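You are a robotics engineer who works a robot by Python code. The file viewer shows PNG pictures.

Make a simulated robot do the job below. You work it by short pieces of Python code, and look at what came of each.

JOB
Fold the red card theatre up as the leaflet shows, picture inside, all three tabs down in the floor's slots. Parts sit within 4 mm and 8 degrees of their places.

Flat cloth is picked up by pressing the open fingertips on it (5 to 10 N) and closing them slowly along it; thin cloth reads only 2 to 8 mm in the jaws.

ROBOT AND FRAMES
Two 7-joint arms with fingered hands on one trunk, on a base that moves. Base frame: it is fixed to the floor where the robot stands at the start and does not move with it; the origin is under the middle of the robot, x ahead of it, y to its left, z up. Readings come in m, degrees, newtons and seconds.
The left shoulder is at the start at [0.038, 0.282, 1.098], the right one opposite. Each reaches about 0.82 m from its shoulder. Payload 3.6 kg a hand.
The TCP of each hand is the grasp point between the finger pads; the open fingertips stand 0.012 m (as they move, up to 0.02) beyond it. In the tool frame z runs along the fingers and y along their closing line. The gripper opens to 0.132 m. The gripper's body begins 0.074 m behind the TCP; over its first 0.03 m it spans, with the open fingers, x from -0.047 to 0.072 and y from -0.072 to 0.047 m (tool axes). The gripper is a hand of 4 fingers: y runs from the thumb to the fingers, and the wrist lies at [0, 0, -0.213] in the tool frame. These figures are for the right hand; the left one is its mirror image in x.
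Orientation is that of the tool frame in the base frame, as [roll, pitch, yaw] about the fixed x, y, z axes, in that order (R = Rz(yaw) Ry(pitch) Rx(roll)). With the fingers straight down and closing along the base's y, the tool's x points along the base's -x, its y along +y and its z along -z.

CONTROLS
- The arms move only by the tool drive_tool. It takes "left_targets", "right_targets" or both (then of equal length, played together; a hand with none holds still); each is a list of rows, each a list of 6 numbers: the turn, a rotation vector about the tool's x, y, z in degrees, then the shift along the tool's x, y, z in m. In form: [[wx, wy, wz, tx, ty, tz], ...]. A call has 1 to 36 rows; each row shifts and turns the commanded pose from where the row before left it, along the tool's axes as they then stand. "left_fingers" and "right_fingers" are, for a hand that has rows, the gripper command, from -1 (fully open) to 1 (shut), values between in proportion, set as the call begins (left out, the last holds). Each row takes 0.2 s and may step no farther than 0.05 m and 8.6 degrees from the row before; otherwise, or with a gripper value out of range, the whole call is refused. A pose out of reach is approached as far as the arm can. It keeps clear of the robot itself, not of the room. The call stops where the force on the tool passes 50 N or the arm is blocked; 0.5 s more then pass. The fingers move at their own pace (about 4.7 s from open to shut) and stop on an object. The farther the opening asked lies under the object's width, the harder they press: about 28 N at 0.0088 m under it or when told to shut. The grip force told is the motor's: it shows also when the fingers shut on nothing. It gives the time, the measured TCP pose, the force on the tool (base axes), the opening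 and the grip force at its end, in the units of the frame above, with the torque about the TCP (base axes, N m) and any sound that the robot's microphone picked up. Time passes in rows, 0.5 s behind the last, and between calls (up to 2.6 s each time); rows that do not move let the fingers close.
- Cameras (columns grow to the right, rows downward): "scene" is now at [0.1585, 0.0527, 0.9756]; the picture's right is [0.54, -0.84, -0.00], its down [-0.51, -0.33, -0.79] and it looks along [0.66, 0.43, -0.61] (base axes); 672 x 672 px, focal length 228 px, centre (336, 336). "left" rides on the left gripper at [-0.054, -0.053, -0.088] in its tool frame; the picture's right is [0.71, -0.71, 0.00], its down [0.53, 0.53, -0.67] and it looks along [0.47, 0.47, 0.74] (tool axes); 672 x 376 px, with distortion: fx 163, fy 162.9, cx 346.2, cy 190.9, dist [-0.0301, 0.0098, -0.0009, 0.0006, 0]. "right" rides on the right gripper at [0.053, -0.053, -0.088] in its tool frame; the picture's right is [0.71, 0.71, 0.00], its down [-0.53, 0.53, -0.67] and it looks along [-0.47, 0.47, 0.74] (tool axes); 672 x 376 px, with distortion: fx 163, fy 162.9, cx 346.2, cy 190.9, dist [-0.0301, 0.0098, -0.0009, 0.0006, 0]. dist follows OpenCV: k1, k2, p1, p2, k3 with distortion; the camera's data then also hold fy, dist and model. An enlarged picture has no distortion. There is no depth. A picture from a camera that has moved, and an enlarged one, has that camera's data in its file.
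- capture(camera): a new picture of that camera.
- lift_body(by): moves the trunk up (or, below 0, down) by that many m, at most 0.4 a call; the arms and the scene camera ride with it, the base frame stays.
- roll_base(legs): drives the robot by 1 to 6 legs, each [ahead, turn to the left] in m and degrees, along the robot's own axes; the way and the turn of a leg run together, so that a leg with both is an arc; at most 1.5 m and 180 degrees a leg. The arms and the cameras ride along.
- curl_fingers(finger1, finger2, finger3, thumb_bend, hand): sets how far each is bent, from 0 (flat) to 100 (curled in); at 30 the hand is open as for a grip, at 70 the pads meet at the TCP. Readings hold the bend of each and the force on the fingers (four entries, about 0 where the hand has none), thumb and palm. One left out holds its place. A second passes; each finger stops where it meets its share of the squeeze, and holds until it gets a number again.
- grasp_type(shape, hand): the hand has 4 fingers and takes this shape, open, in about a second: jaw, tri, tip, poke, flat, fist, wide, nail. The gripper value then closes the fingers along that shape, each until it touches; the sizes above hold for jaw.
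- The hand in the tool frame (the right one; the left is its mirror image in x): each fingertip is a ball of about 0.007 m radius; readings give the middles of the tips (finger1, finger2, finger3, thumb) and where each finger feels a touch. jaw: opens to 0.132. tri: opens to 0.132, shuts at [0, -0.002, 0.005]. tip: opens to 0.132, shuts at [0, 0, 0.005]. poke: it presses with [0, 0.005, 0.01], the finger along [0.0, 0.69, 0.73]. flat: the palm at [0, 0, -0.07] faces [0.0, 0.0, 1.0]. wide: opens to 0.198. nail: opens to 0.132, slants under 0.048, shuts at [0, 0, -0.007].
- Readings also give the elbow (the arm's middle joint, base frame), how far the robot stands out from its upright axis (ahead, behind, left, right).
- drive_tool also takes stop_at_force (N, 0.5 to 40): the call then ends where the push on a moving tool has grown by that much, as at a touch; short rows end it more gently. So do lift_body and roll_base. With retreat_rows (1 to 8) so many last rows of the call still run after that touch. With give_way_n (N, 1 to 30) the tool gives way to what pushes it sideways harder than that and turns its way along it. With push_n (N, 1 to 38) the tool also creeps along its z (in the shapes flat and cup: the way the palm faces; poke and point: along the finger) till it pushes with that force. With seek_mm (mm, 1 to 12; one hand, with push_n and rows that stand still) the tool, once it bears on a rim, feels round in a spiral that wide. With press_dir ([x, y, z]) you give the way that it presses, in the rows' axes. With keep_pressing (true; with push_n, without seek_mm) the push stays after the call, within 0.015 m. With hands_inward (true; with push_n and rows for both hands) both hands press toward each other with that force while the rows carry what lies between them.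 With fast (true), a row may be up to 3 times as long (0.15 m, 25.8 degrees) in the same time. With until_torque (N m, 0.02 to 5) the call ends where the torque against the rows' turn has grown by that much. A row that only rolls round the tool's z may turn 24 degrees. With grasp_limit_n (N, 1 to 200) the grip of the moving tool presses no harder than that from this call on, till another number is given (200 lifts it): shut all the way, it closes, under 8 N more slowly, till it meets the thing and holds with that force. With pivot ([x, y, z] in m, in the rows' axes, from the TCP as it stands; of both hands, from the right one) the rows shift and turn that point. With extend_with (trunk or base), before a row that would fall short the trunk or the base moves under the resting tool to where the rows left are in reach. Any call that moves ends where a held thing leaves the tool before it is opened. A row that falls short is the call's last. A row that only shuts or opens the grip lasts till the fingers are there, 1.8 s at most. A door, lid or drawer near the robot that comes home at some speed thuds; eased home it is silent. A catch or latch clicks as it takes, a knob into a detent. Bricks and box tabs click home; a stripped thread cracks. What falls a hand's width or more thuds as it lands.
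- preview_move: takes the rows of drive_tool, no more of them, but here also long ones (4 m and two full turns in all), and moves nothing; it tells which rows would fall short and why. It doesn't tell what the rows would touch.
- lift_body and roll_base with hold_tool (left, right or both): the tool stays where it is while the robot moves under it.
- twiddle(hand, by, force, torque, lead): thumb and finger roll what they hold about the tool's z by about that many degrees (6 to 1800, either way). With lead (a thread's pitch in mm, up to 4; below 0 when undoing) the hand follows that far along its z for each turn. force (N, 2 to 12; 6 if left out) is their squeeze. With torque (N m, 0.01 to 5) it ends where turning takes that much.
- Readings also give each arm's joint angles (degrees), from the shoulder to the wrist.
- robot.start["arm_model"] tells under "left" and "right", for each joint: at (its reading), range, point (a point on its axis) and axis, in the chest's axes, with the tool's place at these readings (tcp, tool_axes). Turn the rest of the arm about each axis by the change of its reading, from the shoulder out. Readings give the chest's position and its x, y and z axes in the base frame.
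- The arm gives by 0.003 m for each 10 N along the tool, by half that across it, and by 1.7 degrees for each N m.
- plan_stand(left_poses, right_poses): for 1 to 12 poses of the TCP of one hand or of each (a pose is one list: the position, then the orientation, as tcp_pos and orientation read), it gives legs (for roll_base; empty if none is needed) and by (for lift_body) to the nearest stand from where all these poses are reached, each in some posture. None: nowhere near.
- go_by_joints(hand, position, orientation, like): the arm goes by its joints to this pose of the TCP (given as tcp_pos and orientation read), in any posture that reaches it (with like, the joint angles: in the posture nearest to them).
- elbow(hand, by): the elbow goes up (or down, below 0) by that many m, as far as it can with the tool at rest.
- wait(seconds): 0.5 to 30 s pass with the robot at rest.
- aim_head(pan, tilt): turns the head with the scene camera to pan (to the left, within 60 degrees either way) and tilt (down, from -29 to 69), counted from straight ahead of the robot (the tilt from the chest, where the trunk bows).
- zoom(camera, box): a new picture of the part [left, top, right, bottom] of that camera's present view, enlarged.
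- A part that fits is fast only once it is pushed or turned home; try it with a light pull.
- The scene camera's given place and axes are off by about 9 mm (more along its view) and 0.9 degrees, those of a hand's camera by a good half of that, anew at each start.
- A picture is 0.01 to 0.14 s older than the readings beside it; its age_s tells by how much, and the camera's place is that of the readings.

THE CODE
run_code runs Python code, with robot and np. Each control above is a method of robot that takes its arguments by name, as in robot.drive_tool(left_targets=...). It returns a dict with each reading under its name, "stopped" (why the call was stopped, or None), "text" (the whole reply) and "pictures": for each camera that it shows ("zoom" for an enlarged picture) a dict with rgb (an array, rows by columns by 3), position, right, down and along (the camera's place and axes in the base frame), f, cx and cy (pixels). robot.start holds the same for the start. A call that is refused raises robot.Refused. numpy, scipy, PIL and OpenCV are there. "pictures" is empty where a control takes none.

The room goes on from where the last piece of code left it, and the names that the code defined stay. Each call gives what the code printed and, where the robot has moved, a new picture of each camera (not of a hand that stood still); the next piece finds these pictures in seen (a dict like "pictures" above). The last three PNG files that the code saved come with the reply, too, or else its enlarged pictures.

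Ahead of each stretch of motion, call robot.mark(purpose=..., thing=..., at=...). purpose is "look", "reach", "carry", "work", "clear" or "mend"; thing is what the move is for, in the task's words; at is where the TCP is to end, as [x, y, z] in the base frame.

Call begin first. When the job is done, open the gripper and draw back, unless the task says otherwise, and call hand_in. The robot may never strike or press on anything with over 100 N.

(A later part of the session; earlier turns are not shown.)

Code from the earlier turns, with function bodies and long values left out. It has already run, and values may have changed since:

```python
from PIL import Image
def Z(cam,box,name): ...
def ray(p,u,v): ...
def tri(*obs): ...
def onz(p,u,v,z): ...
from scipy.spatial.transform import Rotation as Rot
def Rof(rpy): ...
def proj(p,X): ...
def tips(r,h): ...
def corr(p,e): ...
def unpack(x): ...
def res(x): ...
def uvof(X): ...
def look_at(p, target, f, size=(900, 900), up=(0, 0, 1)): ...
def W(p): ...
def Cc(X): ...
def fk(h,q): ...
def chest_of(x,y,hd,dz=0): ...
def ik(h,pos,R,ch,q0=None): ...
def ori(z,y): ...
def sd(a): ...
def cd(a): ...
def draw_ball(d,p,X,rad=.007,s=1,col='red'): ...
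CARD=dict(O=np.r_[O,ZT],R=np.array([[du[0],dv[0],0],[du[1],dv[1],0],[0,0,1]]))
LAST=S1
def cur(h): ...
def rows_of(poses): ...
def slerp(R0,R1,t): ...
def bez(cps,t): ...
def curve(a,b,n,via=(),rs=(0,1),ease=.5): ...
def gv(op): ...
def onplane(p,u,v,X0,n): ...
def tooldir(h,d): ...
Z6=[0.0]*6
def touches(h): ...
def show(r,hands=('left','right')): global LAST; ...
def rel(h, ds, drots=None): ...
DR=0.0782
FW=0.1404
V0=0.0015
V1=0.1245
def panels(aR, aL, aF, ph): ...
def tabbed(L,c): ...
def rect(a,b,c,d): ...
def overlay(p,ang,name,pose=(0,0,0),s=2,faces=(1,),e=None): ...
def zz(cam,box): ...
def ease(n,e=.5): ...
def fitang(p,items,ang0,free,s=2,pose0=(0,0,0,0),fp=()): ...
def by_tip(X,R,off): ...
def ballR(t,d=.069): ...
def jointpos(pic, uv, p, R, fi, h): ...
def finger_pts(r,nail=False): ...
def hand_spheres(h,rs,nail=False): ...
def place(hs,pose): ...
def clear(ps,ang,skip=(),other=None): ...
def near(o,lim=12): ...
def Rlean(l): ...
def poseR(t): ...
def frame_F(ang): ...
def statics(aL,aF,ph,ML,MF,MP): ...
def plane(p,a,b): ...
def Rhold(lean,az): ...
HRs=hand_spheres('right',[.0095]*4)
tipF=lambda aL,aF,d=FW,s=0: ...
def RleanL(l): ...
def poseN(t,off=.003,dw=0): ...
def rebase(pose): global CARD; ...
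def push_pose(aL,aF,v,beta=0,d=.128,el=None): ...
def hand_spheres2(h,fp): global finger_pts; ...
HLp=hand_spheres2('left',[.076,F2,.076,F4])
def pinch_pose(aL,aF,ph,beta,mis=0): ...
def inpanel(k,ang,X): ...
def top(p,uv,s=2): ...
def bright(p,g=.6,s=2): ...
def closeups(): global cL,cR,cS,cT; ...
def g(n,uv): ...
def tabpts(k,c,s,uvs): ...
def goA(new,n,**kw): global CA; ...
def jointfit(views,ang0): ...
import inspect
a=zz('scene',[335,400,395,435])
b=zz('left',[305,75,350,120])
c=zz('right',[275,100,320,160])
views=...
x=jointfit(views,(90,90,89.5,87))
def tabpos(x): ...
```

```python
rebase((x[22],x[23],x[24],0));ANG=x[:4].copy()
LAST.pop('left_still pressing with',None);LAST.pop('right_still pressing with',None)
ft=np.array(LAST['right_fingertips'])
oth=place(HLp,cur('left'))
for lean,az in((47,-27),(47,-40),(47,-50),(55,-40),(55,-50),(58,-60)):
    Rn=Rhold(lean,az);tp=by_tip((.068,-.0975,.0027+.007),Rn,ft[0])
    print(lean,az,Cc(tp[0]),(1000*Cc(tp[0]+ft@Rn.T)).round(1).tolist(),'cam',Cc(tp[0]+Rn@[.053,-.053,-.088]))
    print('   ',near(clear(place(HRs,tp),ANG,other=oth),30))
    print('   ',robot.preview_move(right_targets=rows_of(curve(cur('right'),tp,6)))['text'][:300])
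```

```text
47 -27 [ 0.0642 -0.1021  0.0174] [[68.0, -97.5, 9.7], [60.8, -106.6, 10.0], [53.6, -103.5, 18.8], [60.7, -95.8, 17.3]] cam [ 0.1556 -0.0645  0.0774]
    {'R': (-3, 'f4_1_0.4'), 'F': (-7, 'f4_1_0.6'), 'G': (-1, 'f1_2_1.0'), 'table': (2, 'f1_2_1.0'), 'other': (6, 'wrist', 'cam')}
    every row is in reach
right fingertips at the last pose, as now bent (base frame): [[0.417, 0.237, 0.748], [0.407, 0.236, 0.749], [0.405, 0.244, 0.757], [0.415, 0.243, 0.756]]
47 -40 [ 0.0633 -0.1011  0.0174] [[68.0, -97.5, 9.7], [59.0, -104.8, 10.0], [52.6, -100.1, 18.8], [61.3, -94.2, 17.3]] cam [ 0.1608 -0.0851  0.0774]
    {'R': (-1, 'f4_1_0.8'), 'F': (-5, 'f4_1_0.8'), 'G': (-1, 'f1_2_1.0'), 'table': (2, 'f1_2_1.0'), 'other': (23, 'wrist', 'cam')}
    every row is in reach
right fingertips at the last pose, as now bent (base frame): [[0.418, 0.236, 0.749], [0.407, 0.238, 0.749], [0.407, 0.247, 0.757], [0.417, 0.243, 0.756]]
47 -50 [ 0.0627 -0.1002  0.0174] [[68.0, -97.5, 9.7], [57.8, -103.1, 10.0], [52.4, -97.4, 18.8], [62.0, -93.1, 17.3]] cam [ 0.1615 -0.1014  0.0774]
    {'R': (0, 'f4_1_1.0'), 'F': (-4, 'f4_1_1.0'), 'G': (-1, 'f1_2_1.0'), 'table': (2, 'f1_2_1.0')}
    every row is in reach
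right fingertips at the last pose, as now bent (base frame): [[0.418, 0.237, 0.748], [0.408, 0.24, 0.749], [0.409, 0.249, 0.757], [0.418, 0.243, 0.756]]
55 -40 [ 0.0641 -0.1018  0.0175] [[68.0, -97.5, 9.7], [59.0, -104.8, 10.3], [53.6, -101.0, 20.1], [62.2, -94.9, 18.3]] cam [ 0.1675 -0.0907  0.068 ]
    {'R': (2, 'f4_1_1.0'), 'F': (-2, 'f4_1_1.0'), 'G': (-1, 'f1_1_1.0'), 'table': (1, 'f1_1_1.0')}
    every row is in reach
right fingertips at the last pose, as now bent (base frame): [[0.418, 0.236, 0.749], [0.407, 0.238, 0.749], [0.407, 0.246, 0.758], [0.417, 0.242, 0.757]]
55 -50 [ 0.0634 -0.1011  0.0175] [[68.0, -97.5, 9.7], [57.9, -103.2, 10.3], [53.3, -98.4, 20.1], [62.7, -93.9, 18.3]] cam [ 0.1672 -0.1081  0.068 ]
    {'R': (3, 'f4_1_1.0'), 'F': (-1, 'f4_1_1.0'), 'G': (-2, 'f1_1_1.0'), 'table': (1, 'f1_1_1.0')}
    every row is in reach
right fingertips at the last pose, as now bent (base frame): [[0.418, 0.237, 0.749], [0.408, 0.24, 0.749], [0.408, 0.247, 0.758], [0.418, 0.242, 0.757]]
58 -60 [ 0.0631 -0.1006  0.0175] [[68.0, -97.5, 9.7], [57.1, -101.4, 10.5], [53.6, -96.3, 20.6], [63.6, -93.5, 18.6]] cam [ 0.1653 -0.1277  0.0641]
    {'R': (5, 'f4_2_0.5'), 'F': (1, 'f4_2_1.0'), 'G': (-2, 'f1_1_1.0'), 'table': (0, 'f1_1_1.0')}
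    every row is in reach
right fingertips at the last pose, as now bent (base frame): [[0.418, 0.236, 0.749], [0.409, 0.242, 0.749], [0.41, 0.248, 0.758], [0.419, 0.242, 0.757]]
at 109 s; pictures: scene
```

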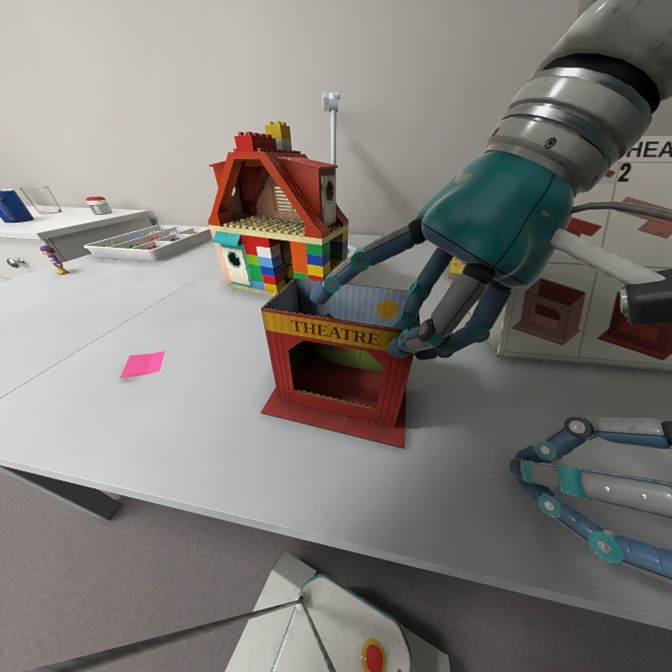

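```python
for lean,az,roll in((47,-40,0),(47,-50,0),(50,-50,0),(50,-60,0),(50,-70,0),(50,-50,15),(50,-50,-15)):
  for X in ((.078,-.0985),(.073,-.0985)):
    Rn=Rhold(lean,az)@Rot.from_euler('z',roll,degrees=True).as_matrix();tp=by_tip((*X,.0027+.007),Rn,ft[0])
    print(lean,az,roll,(1000*Cc(tp[0]+ft@Rn.T)).round(1).tolist(),'cam',Cc(tp[0]+Rn@[.053,-.053,-.088]),'wrist',Cc(tp[0]+Rn@[0,0,-.213]))
    print('   ',near(clear(place(HRs,tp),(90,90,88.5,90),other=oth),30),robot.preview_move(right_targets=rows_of(curve(cur('right'),tp,6)))['text'][:22])
```

```text
47 -40 0 [[78.0, -98.5, 9.7], [69.0, -105.8, 10.0], [62.6, -101.1, 18.8], [71.3, -95.2, 17.3]] cam [ 0.1708 -0.0861  0.0774] wrist [ 0.1926 -0.2022  0.1627]
    {'R': (3, 'f4_1_1.0'), 'F': (-1, 'f4_2_0.8'), 'G': (-1, 'f1_2_1.0'), 'table': (2, 'f1_2_1.0'), 'other': (25, 'f4_0_0.6', 'f1_2_1.0')} every row is in reach

47 -40 0 [[73.0, -98.5, 9.7], [64.0, -105.8, 10.0], [57.6, -101.1, 18.8], [66.3, -95.2, 17.3]] cam [ 0.1658 -0.0861  0.0774] wrist [ 0.1876 -0.2022  0.1627]
    {'R': (0, 'f4_1_1.0'), 'F': (-4, 'f4_1_1.0'), 'G': (-1, 'f1_2_1.0'), 'table': (2, 'f1_2_1.0'), 'other': (25, 'wrist', 'cam')} every row is in reach

47 -50 0 [[78.0, -98.5, 9.7], [67.8, -104.1, 10.0], [62.4, -98.4, 18.8], [72.0, -94.1, 17.3]] cam [ 0.1715 -0.1024  0.0774] wrist [ 0.1729 -0.2206  0.1627]
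    {'R': (4, 'f4_2_0.8'), 'F': (-1, 'f4_2_1.0'), 'G': (-1, 'f1_2_1.0'), 'table': (2, 'f1_2_1.0'), 'other': (28, 'f4_0_0.9', 'f1_2_1.0')} every row is in reach

47 -50 0 [[73.0, -98.5, 9.7], [62.8, -104.1, 10.0], [57.4, -98.4, 18.8], [67.0, -94.1, 17.3]] cam [ 0.1665 -0.1024  0.0774] wrist [ 0.1679 -0.2206  0.1627]
    {'R': (1, 'f4_1_1.0'), 'F': (-3, 'f4_2_0.5'), 'G': (-1, 'f1_2_1.0'), 'table': (2, 'f1_2_1.0')} every row is in reach

50 -50 0 [[78.0, -98.5, 9.7], [67.9, -104.1, 10.2], [62.7, -98.7, 19.3], [72.2, -94.4, 17.7]] cam [ 0.1737 -0.105   0.074 ] wrist [ 0.1779 -0.2265  0.1544]
    {'R': (5, 'f4_2_0.8'), 'F': (-1, 'f4_2_1.0'), 'G': (-1, 'f1_2_1.0'), 'table': (2, 'f1_2_1.0'), 'other': (29, 'f4_0_0.9', 'f1_2_1.0')} every row is in reach

50 -50 0 [[73.0, -98.5, 9.7], [62.9, -104.1, 10.2], [57.7, -98.7, 19.3], [67.2, -94.4, 17.7]] cam [ 0.1687 -0.105   0.074 ] wrist [ 0.1729 -0.2265  0.1544]
    {'R': (3, 'f4_1_1.0'), 'F': (-2, 'f4_2_0.5'), 'G': (-1, 'f1_2_1.0'), 'table': (2, 'f1_2_1.0')} every row is in reach

50 -60 0 [[78.0, -98.5, 9.7], [67.0, -102.3, 10.2], [62.9, -96.1, 19.3], [73.0, -93.5, 17.7]] cam [ 0.1712 -0.1215  0.074 ] wrist [ 0.1541 -0.2419  0.1544]
    {'R': (4, 'f4_2_1.0'), 'F': (-1, 'f4_2_1.0'), 'G': (-1, 'f1_2_1.0'), 'table': (2, 'f1_2_1.0')} every row is in reach

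50 -60 0 [[73.0, -98.5, 9.7], [62.0, -102.3, 10.2], [57.9, -96.1, 19.3], [68.0, -93.5, 17.7]] cam [ 0.1662 -0.1215  0.074 ] wrist [ 0.1491 -0.2419  0.1544]
    {'R': (3, 'f4_2_0.8'), 'F': (-2, 'f4_2_0.8'), 'G': (-1, 'f1_2_1.0'), 'table': (2, 'f1_2_1.0')} every row is in reach

50 -70 0 [[78.0, -98.5, 9.7], [66.5, -100.3, 10.2], [63.5, -93.5, 19.3], [74.0, -92.7, 17.7]] cam [ 0.1657 -0.1374  0.074 ] wrist [ 0.1281 -0.253   0.1544]
    {'R': (4, 'f4_2_1.0'), 'F': (0, 'f4_2_1.0'), 'G': (-1, 'f1_2_1.0'), 'table': (2, 'f1_2_1.0')} every row is in reach

50 -70 0 [[73.0, -98.5, 9.7], [61.5, -100.3, 10.2], [58.5, -93.5, 19.3], [69.0, -92.7, 17.7]] cam [ 0.1607 -0.1374  0.074 ] wrist [ 0.1231 -0.253   0.1544]
    {'R': (3, 'f4_2_1.0'), 'F': (-2, 'f4_2_1.0'), 'G': (-1, 'f1_2_1.0'), 'table': (2, 'f1_2_1.0')} every row is in reach

50 -50 15 [[78.0, -98.5, 9.7], [67.3, -102.2, 12.4], [64.6, -94.9, 21.3], [74.3, -92.5, 17.8]] cam [ 0.1807 -0.1144  0.0601] wrist [ 0.1788 -0.2247  0.1553]
    {'R': (4, 'f4_2_1.0'), 'F': (-1, 'f4_2_1.0'), 'G': (-1, 'f1_2_0.8'), 'table': (0, 'f1_1_1.0'), 'other': (26, 'f4_0_0.9', 'f1_2_1.0')} every row is in reach

50 -50 15 [[73.0, -98.5, 9.7], [62.3, -102.2, 12.4], [59.6, -94.9, 21.3], [69.3, -92.5, 17.8]] cam [ 0.1757 -0.1144  0.0601] wrist [ 0.1738 -0.2247  0.1553]
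    {'R': (2, 'f4_2_0.8'), 'F': (-3, 'f4_2_1.0'), 'G': (-1, 'f1_2_0.5'), 'table': (0, 'f1_1_1.0'), 'other': (28, 'f4_0_0.9', 'f1_2_1.0')} every row is in reach

50 -50 -15 [[78.0, -98.5, 9.7], [69.0, -105.7, 7.9], [61.8, -102.5, 16.6], [70.5, -96.5, 17.1]] cam [ 0.1633 -0.0989  0.0876] wrist [ 0.1774 -0.2283  0.153 ]
    {'R': (5, 'f4_1_1.0'), 'F': (0, 'f4_1_1.0'), 'G': (-1, 'f2_2_1.0'), 'table': (-2, 'f2_1_1.0')} every row is in reach

50 -50 -15 [[73.0, -98.5, 9.7], [64.0, -105.7, 7.9], [56.8, -102.5, 16.6], [65.5, -96.5, 17.1]] cam [ 0.1583 -0.0989  0.0876] wrist [ 0.1724 -0.2283  0.153 ]
    {'R': (4, 'f4_1_1.0'), 'F': (-2, 'f4_1_1.0'), 'G': (-1, 'f2_2_1.0'), 'table': (-2, 'f2_1_1.0')} every row is in reach
at 109 s; pictures: scene
```

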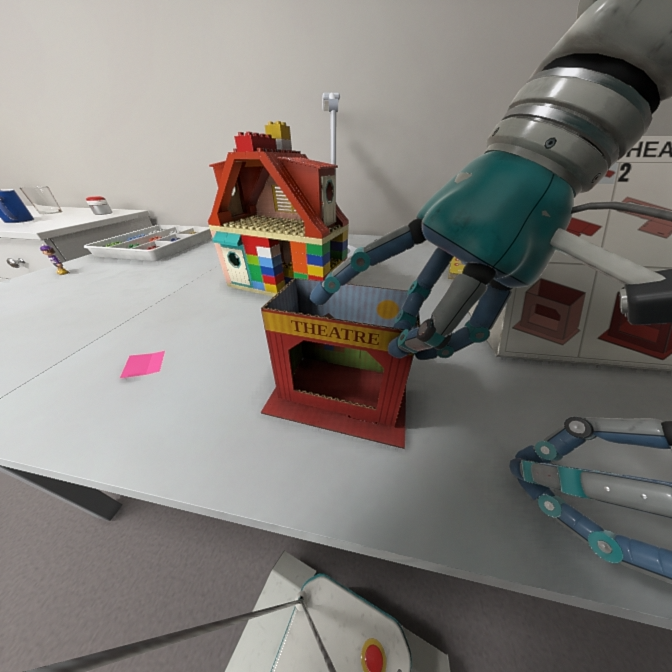

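```python
d=np.array([-.0004,.0008,-.0018])
robot.mark(purpose='work',thing='red card theatre: tabs into the slots',at=[float(q) for q in cur('left')[0]+CARD['R']@d])
p_before=Cc(cur('left')[0])
r=robot.drive_tool(left_targets=rel('left',[d/2]*2)+[Z6]*3);show(r,['left']);print(np.array(r['left_mean force'])@CARD['R'],Cc(cur('left')[0])-p_before,r['left_fingertips'])
def tabviews():
    global a,b,c,cS,cL,cT,cR
    cS=zz('scene',[255,270,435,455]);a=zz('scene',[335,400,395,435])
    cL=zz('left',[258,44,398,140]);cT=zz('left',[300,160,400,216]);cR=zz('right',[225,75,325,170])
    bright(cS,.7).save('z1.png')
    im=Image.new('RGB',(1344,1512));im.paste(bright(cL),(0,0));im.paste(bright(cT),(0,756));im.save('z2.png')
    im=Image.new('RGB',(1344,1512));im.paste(bright(a,.7).crop((0,300,1344,1056)),(0,756));im.paste(bright(cR),(0,0));im.save('z3.png')
tabviews()
```

```text
t 109.8 stopped None
   left_mean force [0.62, -0.46, 2.97]
   right_mean force [0.12, -0.41, 0.23]
   heard click, click
left tcp [ 0.056  -0.0635  0.1171] F [-0.5 -0.2  2.8] w 0.0159 ff [0.5, 11.7, 0.0, 0.0, 12.3, 0.0] q [113.0, 15.0, -106.5, 92.3, 119.5, -79.1, 98.2]
   tips [[78.0, -63.2, 102.2], [57.0, -69.3, 117.4], [-14.3, -67.3, 144.6], [55.2, -80.0, 115.5]] touch [[71.2, -63.6, 102.5], [57.8, -73.4, 117.7], None, [55.8, -75.6, 114.7]] [[-0.0198, -0.0003, 0.0071], [-0.0009, -0.01, -0.0003], None, [-0.0002, -0.0118, 0.0034]]
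[0.7216 0.2744 2.97  ] [-0.0019  0.0002 -0.002 ] [[-0.0262, -0.0004, 0.0045], [-0.0005, -0.0058, -0.0001], [0.0755, 0.0001, 0.0039], [0.0008, -0.0162, 0.0034]]
at 110 s; pictures: scene, z1.png, z2.png, z3.png
```

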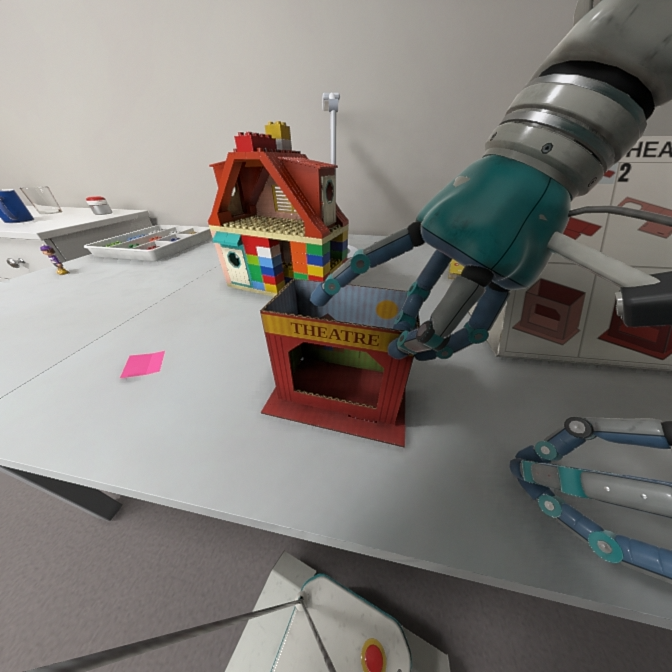

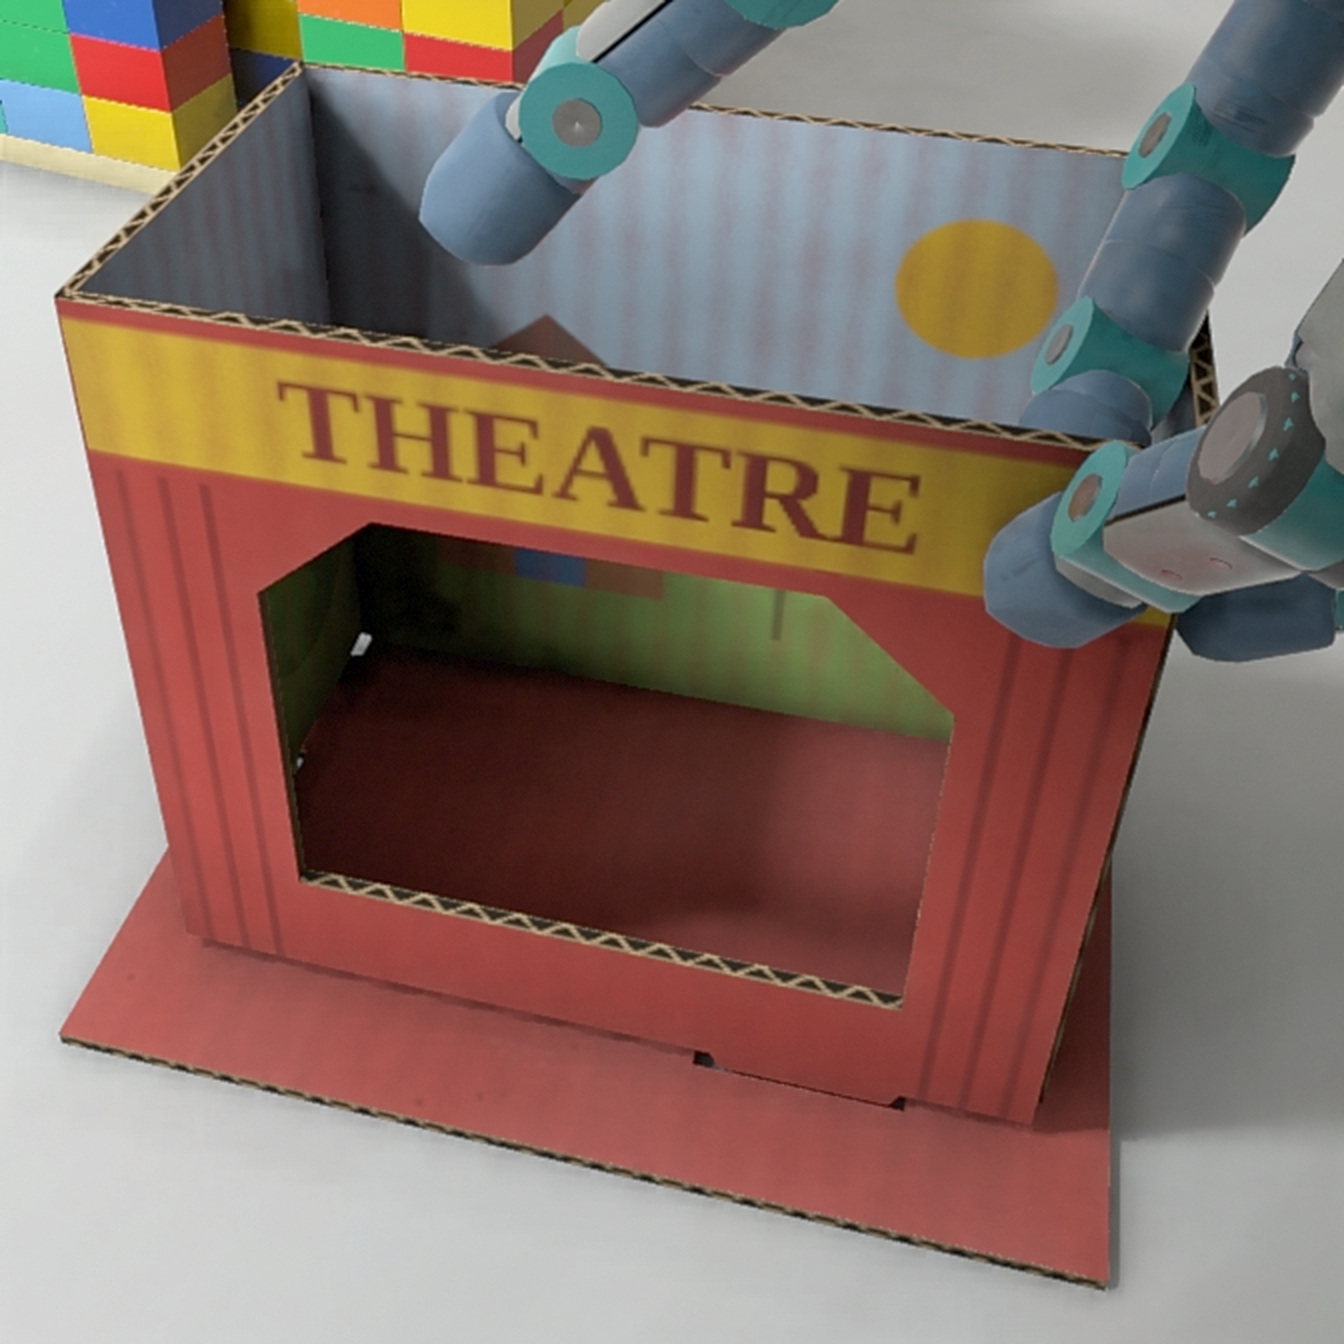

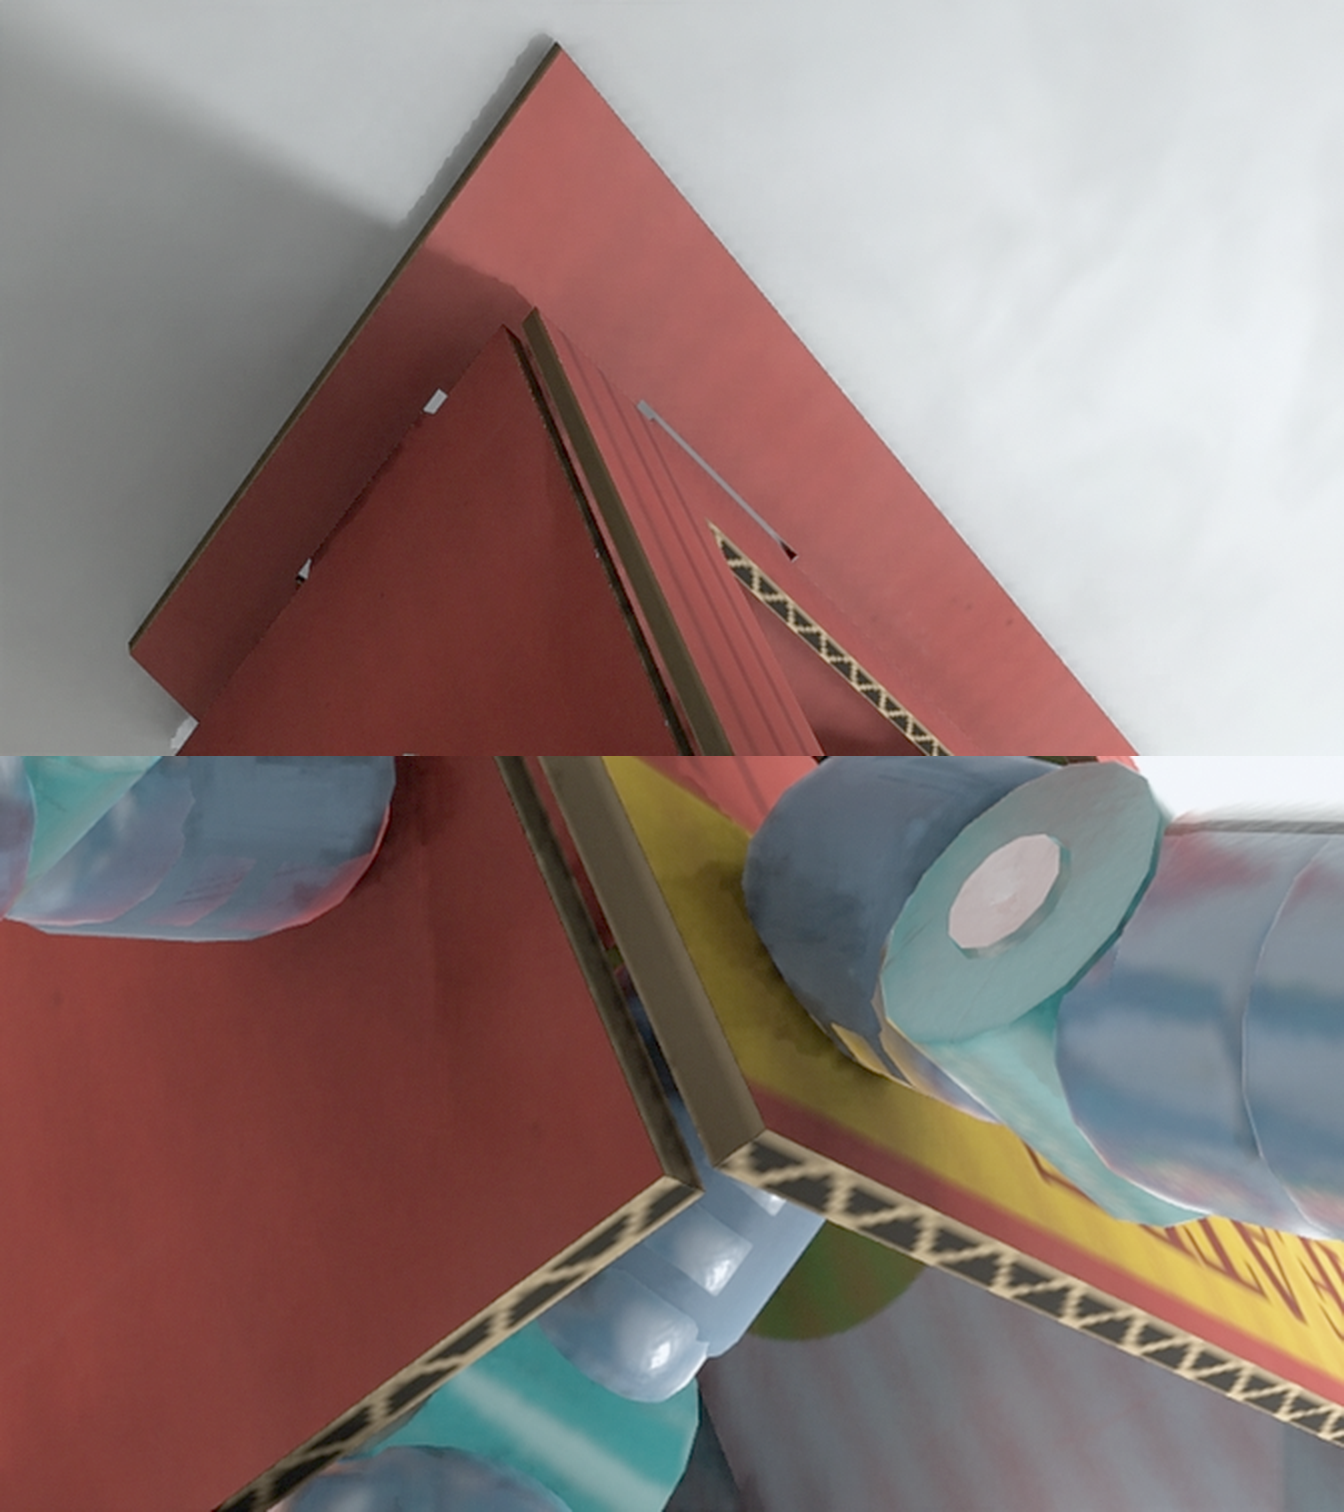

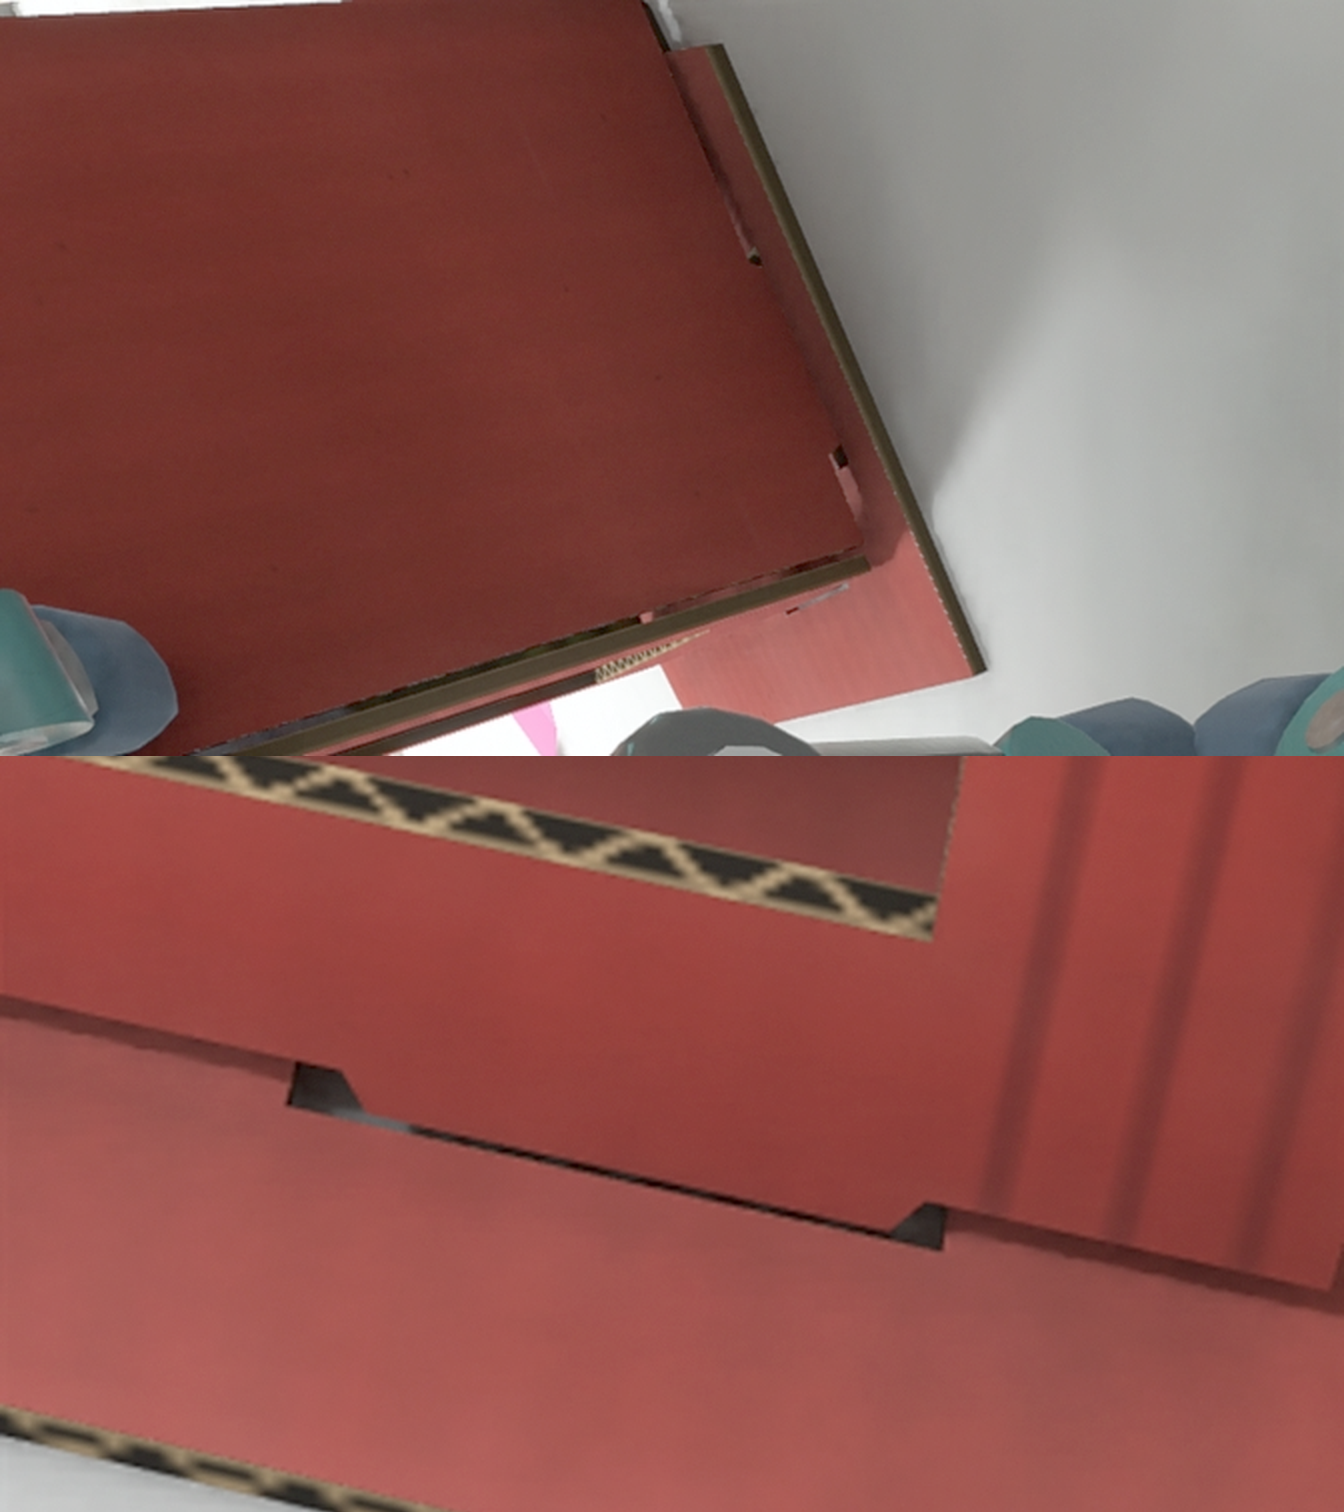

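```python
views=[(cS,0,[g('nl',(59,1034)),g('nr',(1106,1283)),('F',(0,V1,-1),(62,298)),('F',(FW,V0,-1),(1031,1125)),('F',(.022,.022,-1),(300,881)),('F',(.1184,.022,-1),(902,1009))]),
(a,0,[g('Fnl',(286,1105-456)),g('Fnr',(942,1250-456)),('F',(FW,V0,-1),(1329,1292-456)),('F',(.1184,.022,-1),(932,941-456))]+tabpts('F',.1045,-1,[(341,1071-456),(363,1112-456),(891,1229-456),(925,1202-456)])),
(cL,1,[g('nr',(560,47)),g('sr',(130,651)),g('Ron',(438,388)),g('Rof',(296,579)),g('Fnr',(642,400)),g('Fnl',(797,555)),('F',(FW,V0,-1),(536,306)),('F',(FW,V0,1),(523,323)),('R',(DR,V0,-1),(503,324))]),
(cT,1,[('F',(FW,V1,-1),(765,1129-756)),('F',(FW,V1,1),(714,1166-756)),('R',(DR,V1,-1),(668,1175-756)),('R',(DR,V1,1),(704,1192-756))]),
(cR,2,[g('nr',(974,674)),g('sr',(707,46)),g('Ron',(849,465)),g('Fnr',(848,588)),g('Fnl',(787,614)),('F',(FW,V0,-1),(871,568)),('F',(FW,V0,1),(866,556)),('R',(DR,V0,-1),(864,544))])]
x=jointfit(views,(90,90,89.5,87));tabpos(x)
```

```text
angles [89.37 90.58 89.03 87.98] pose [-0.0005  0.0014  0.6301] res [1.0, 1.0, 3.0, 1.0, 2.0, 1.0, 3.0, 3.0, 3.0, 2.0, 2.0, 5.0, 34.0, 30.0, 4.0, 3.0, 1.0, 2.0, 0.0, 1.0, 1.0, 2.0, 1.0, 1.0, 1.0, 2.0, 1.0, 4.0, 2.0, 1.0, 2.0, 1.0, 3.0, 2.0, 1.0]
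R [[69.3, -37.5, 1.0], [72.0, -37.5, 1.0], [69.5, -62.9, 1.9], [72.2, -62.9, 1.9]]
L [[-68.5, -37.5, 1.0], [-71.2, -37.5, 1.0], [-68.2, -62.9, 1.9], [-70.9, -62.9, 1.9]]
F [[23.2, -79.4, 2.4], [23.2, -82.1, 2.5], [48.6, -79.6, 2.5], [48.6, -82.3, 2.5]]
at 110 s; pictures: none, as the robot has not moved
```

```python
rebase((x[22],x[23],x[24],0))
CA=np.array([90.3,89.3,87.6,66.5,-7.]);new=CA+[0,0,2.1,0,0]
p0=pinch_pose(*CA)[0];p1=pinch_pose(*new)[0];print((p1-p0)@CARD['R'])
robot.mark(purpose='work',thing='red card theatre: tabs into the slots',at=[float(q) for q in cur('left')[0]+p1-p0])
r=goA(new,3,stop_at_force=8)
tabviews()
```

```text
[ 0.     -0.0043 -0.0024]
t 111.0 stopped None
   left_mean force [0.5, 0.74, 5.9]
   right_mean force [-0.17, -0.17, -0.29]
   heard click
left tcp [ 0.0574 -0.0687  0.1167] F [-0.6  1.1  6.5] w 0.0158 ff [0.4, 13.5, 0.0, 0.0, 12.9, 0.0] q [114.0, 14.8, -106.8, 94.2, 118.2, -77.6, 100.9]
   tips [[79.6, -68.1, 102.1], [58.3, -74.5, 116.8], [-13.3, -72.7, 143.3], [56.9, -85.2, 114.7]] touch [None, [58.1, -77.9, 117.3], None, [56.2, -80.3, 114.1]] [None, [0.0, -0.0092, -0.0003], None, [0.0006, -0.0114, 0.0035]]
[-0.3449  0.8238  5.9   ] [[-0.0262, -0.0004, 0.0045], [-0.0005, -0.0058, -0.0001], [0.0755, 0.0001, 0.0039], [0.0005, -0.0163, 0.003]] [59.0, 76.0, 27.0, 62.0]
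at 111 s; pictures: scene, z1.png, z2.png, z3.png
```

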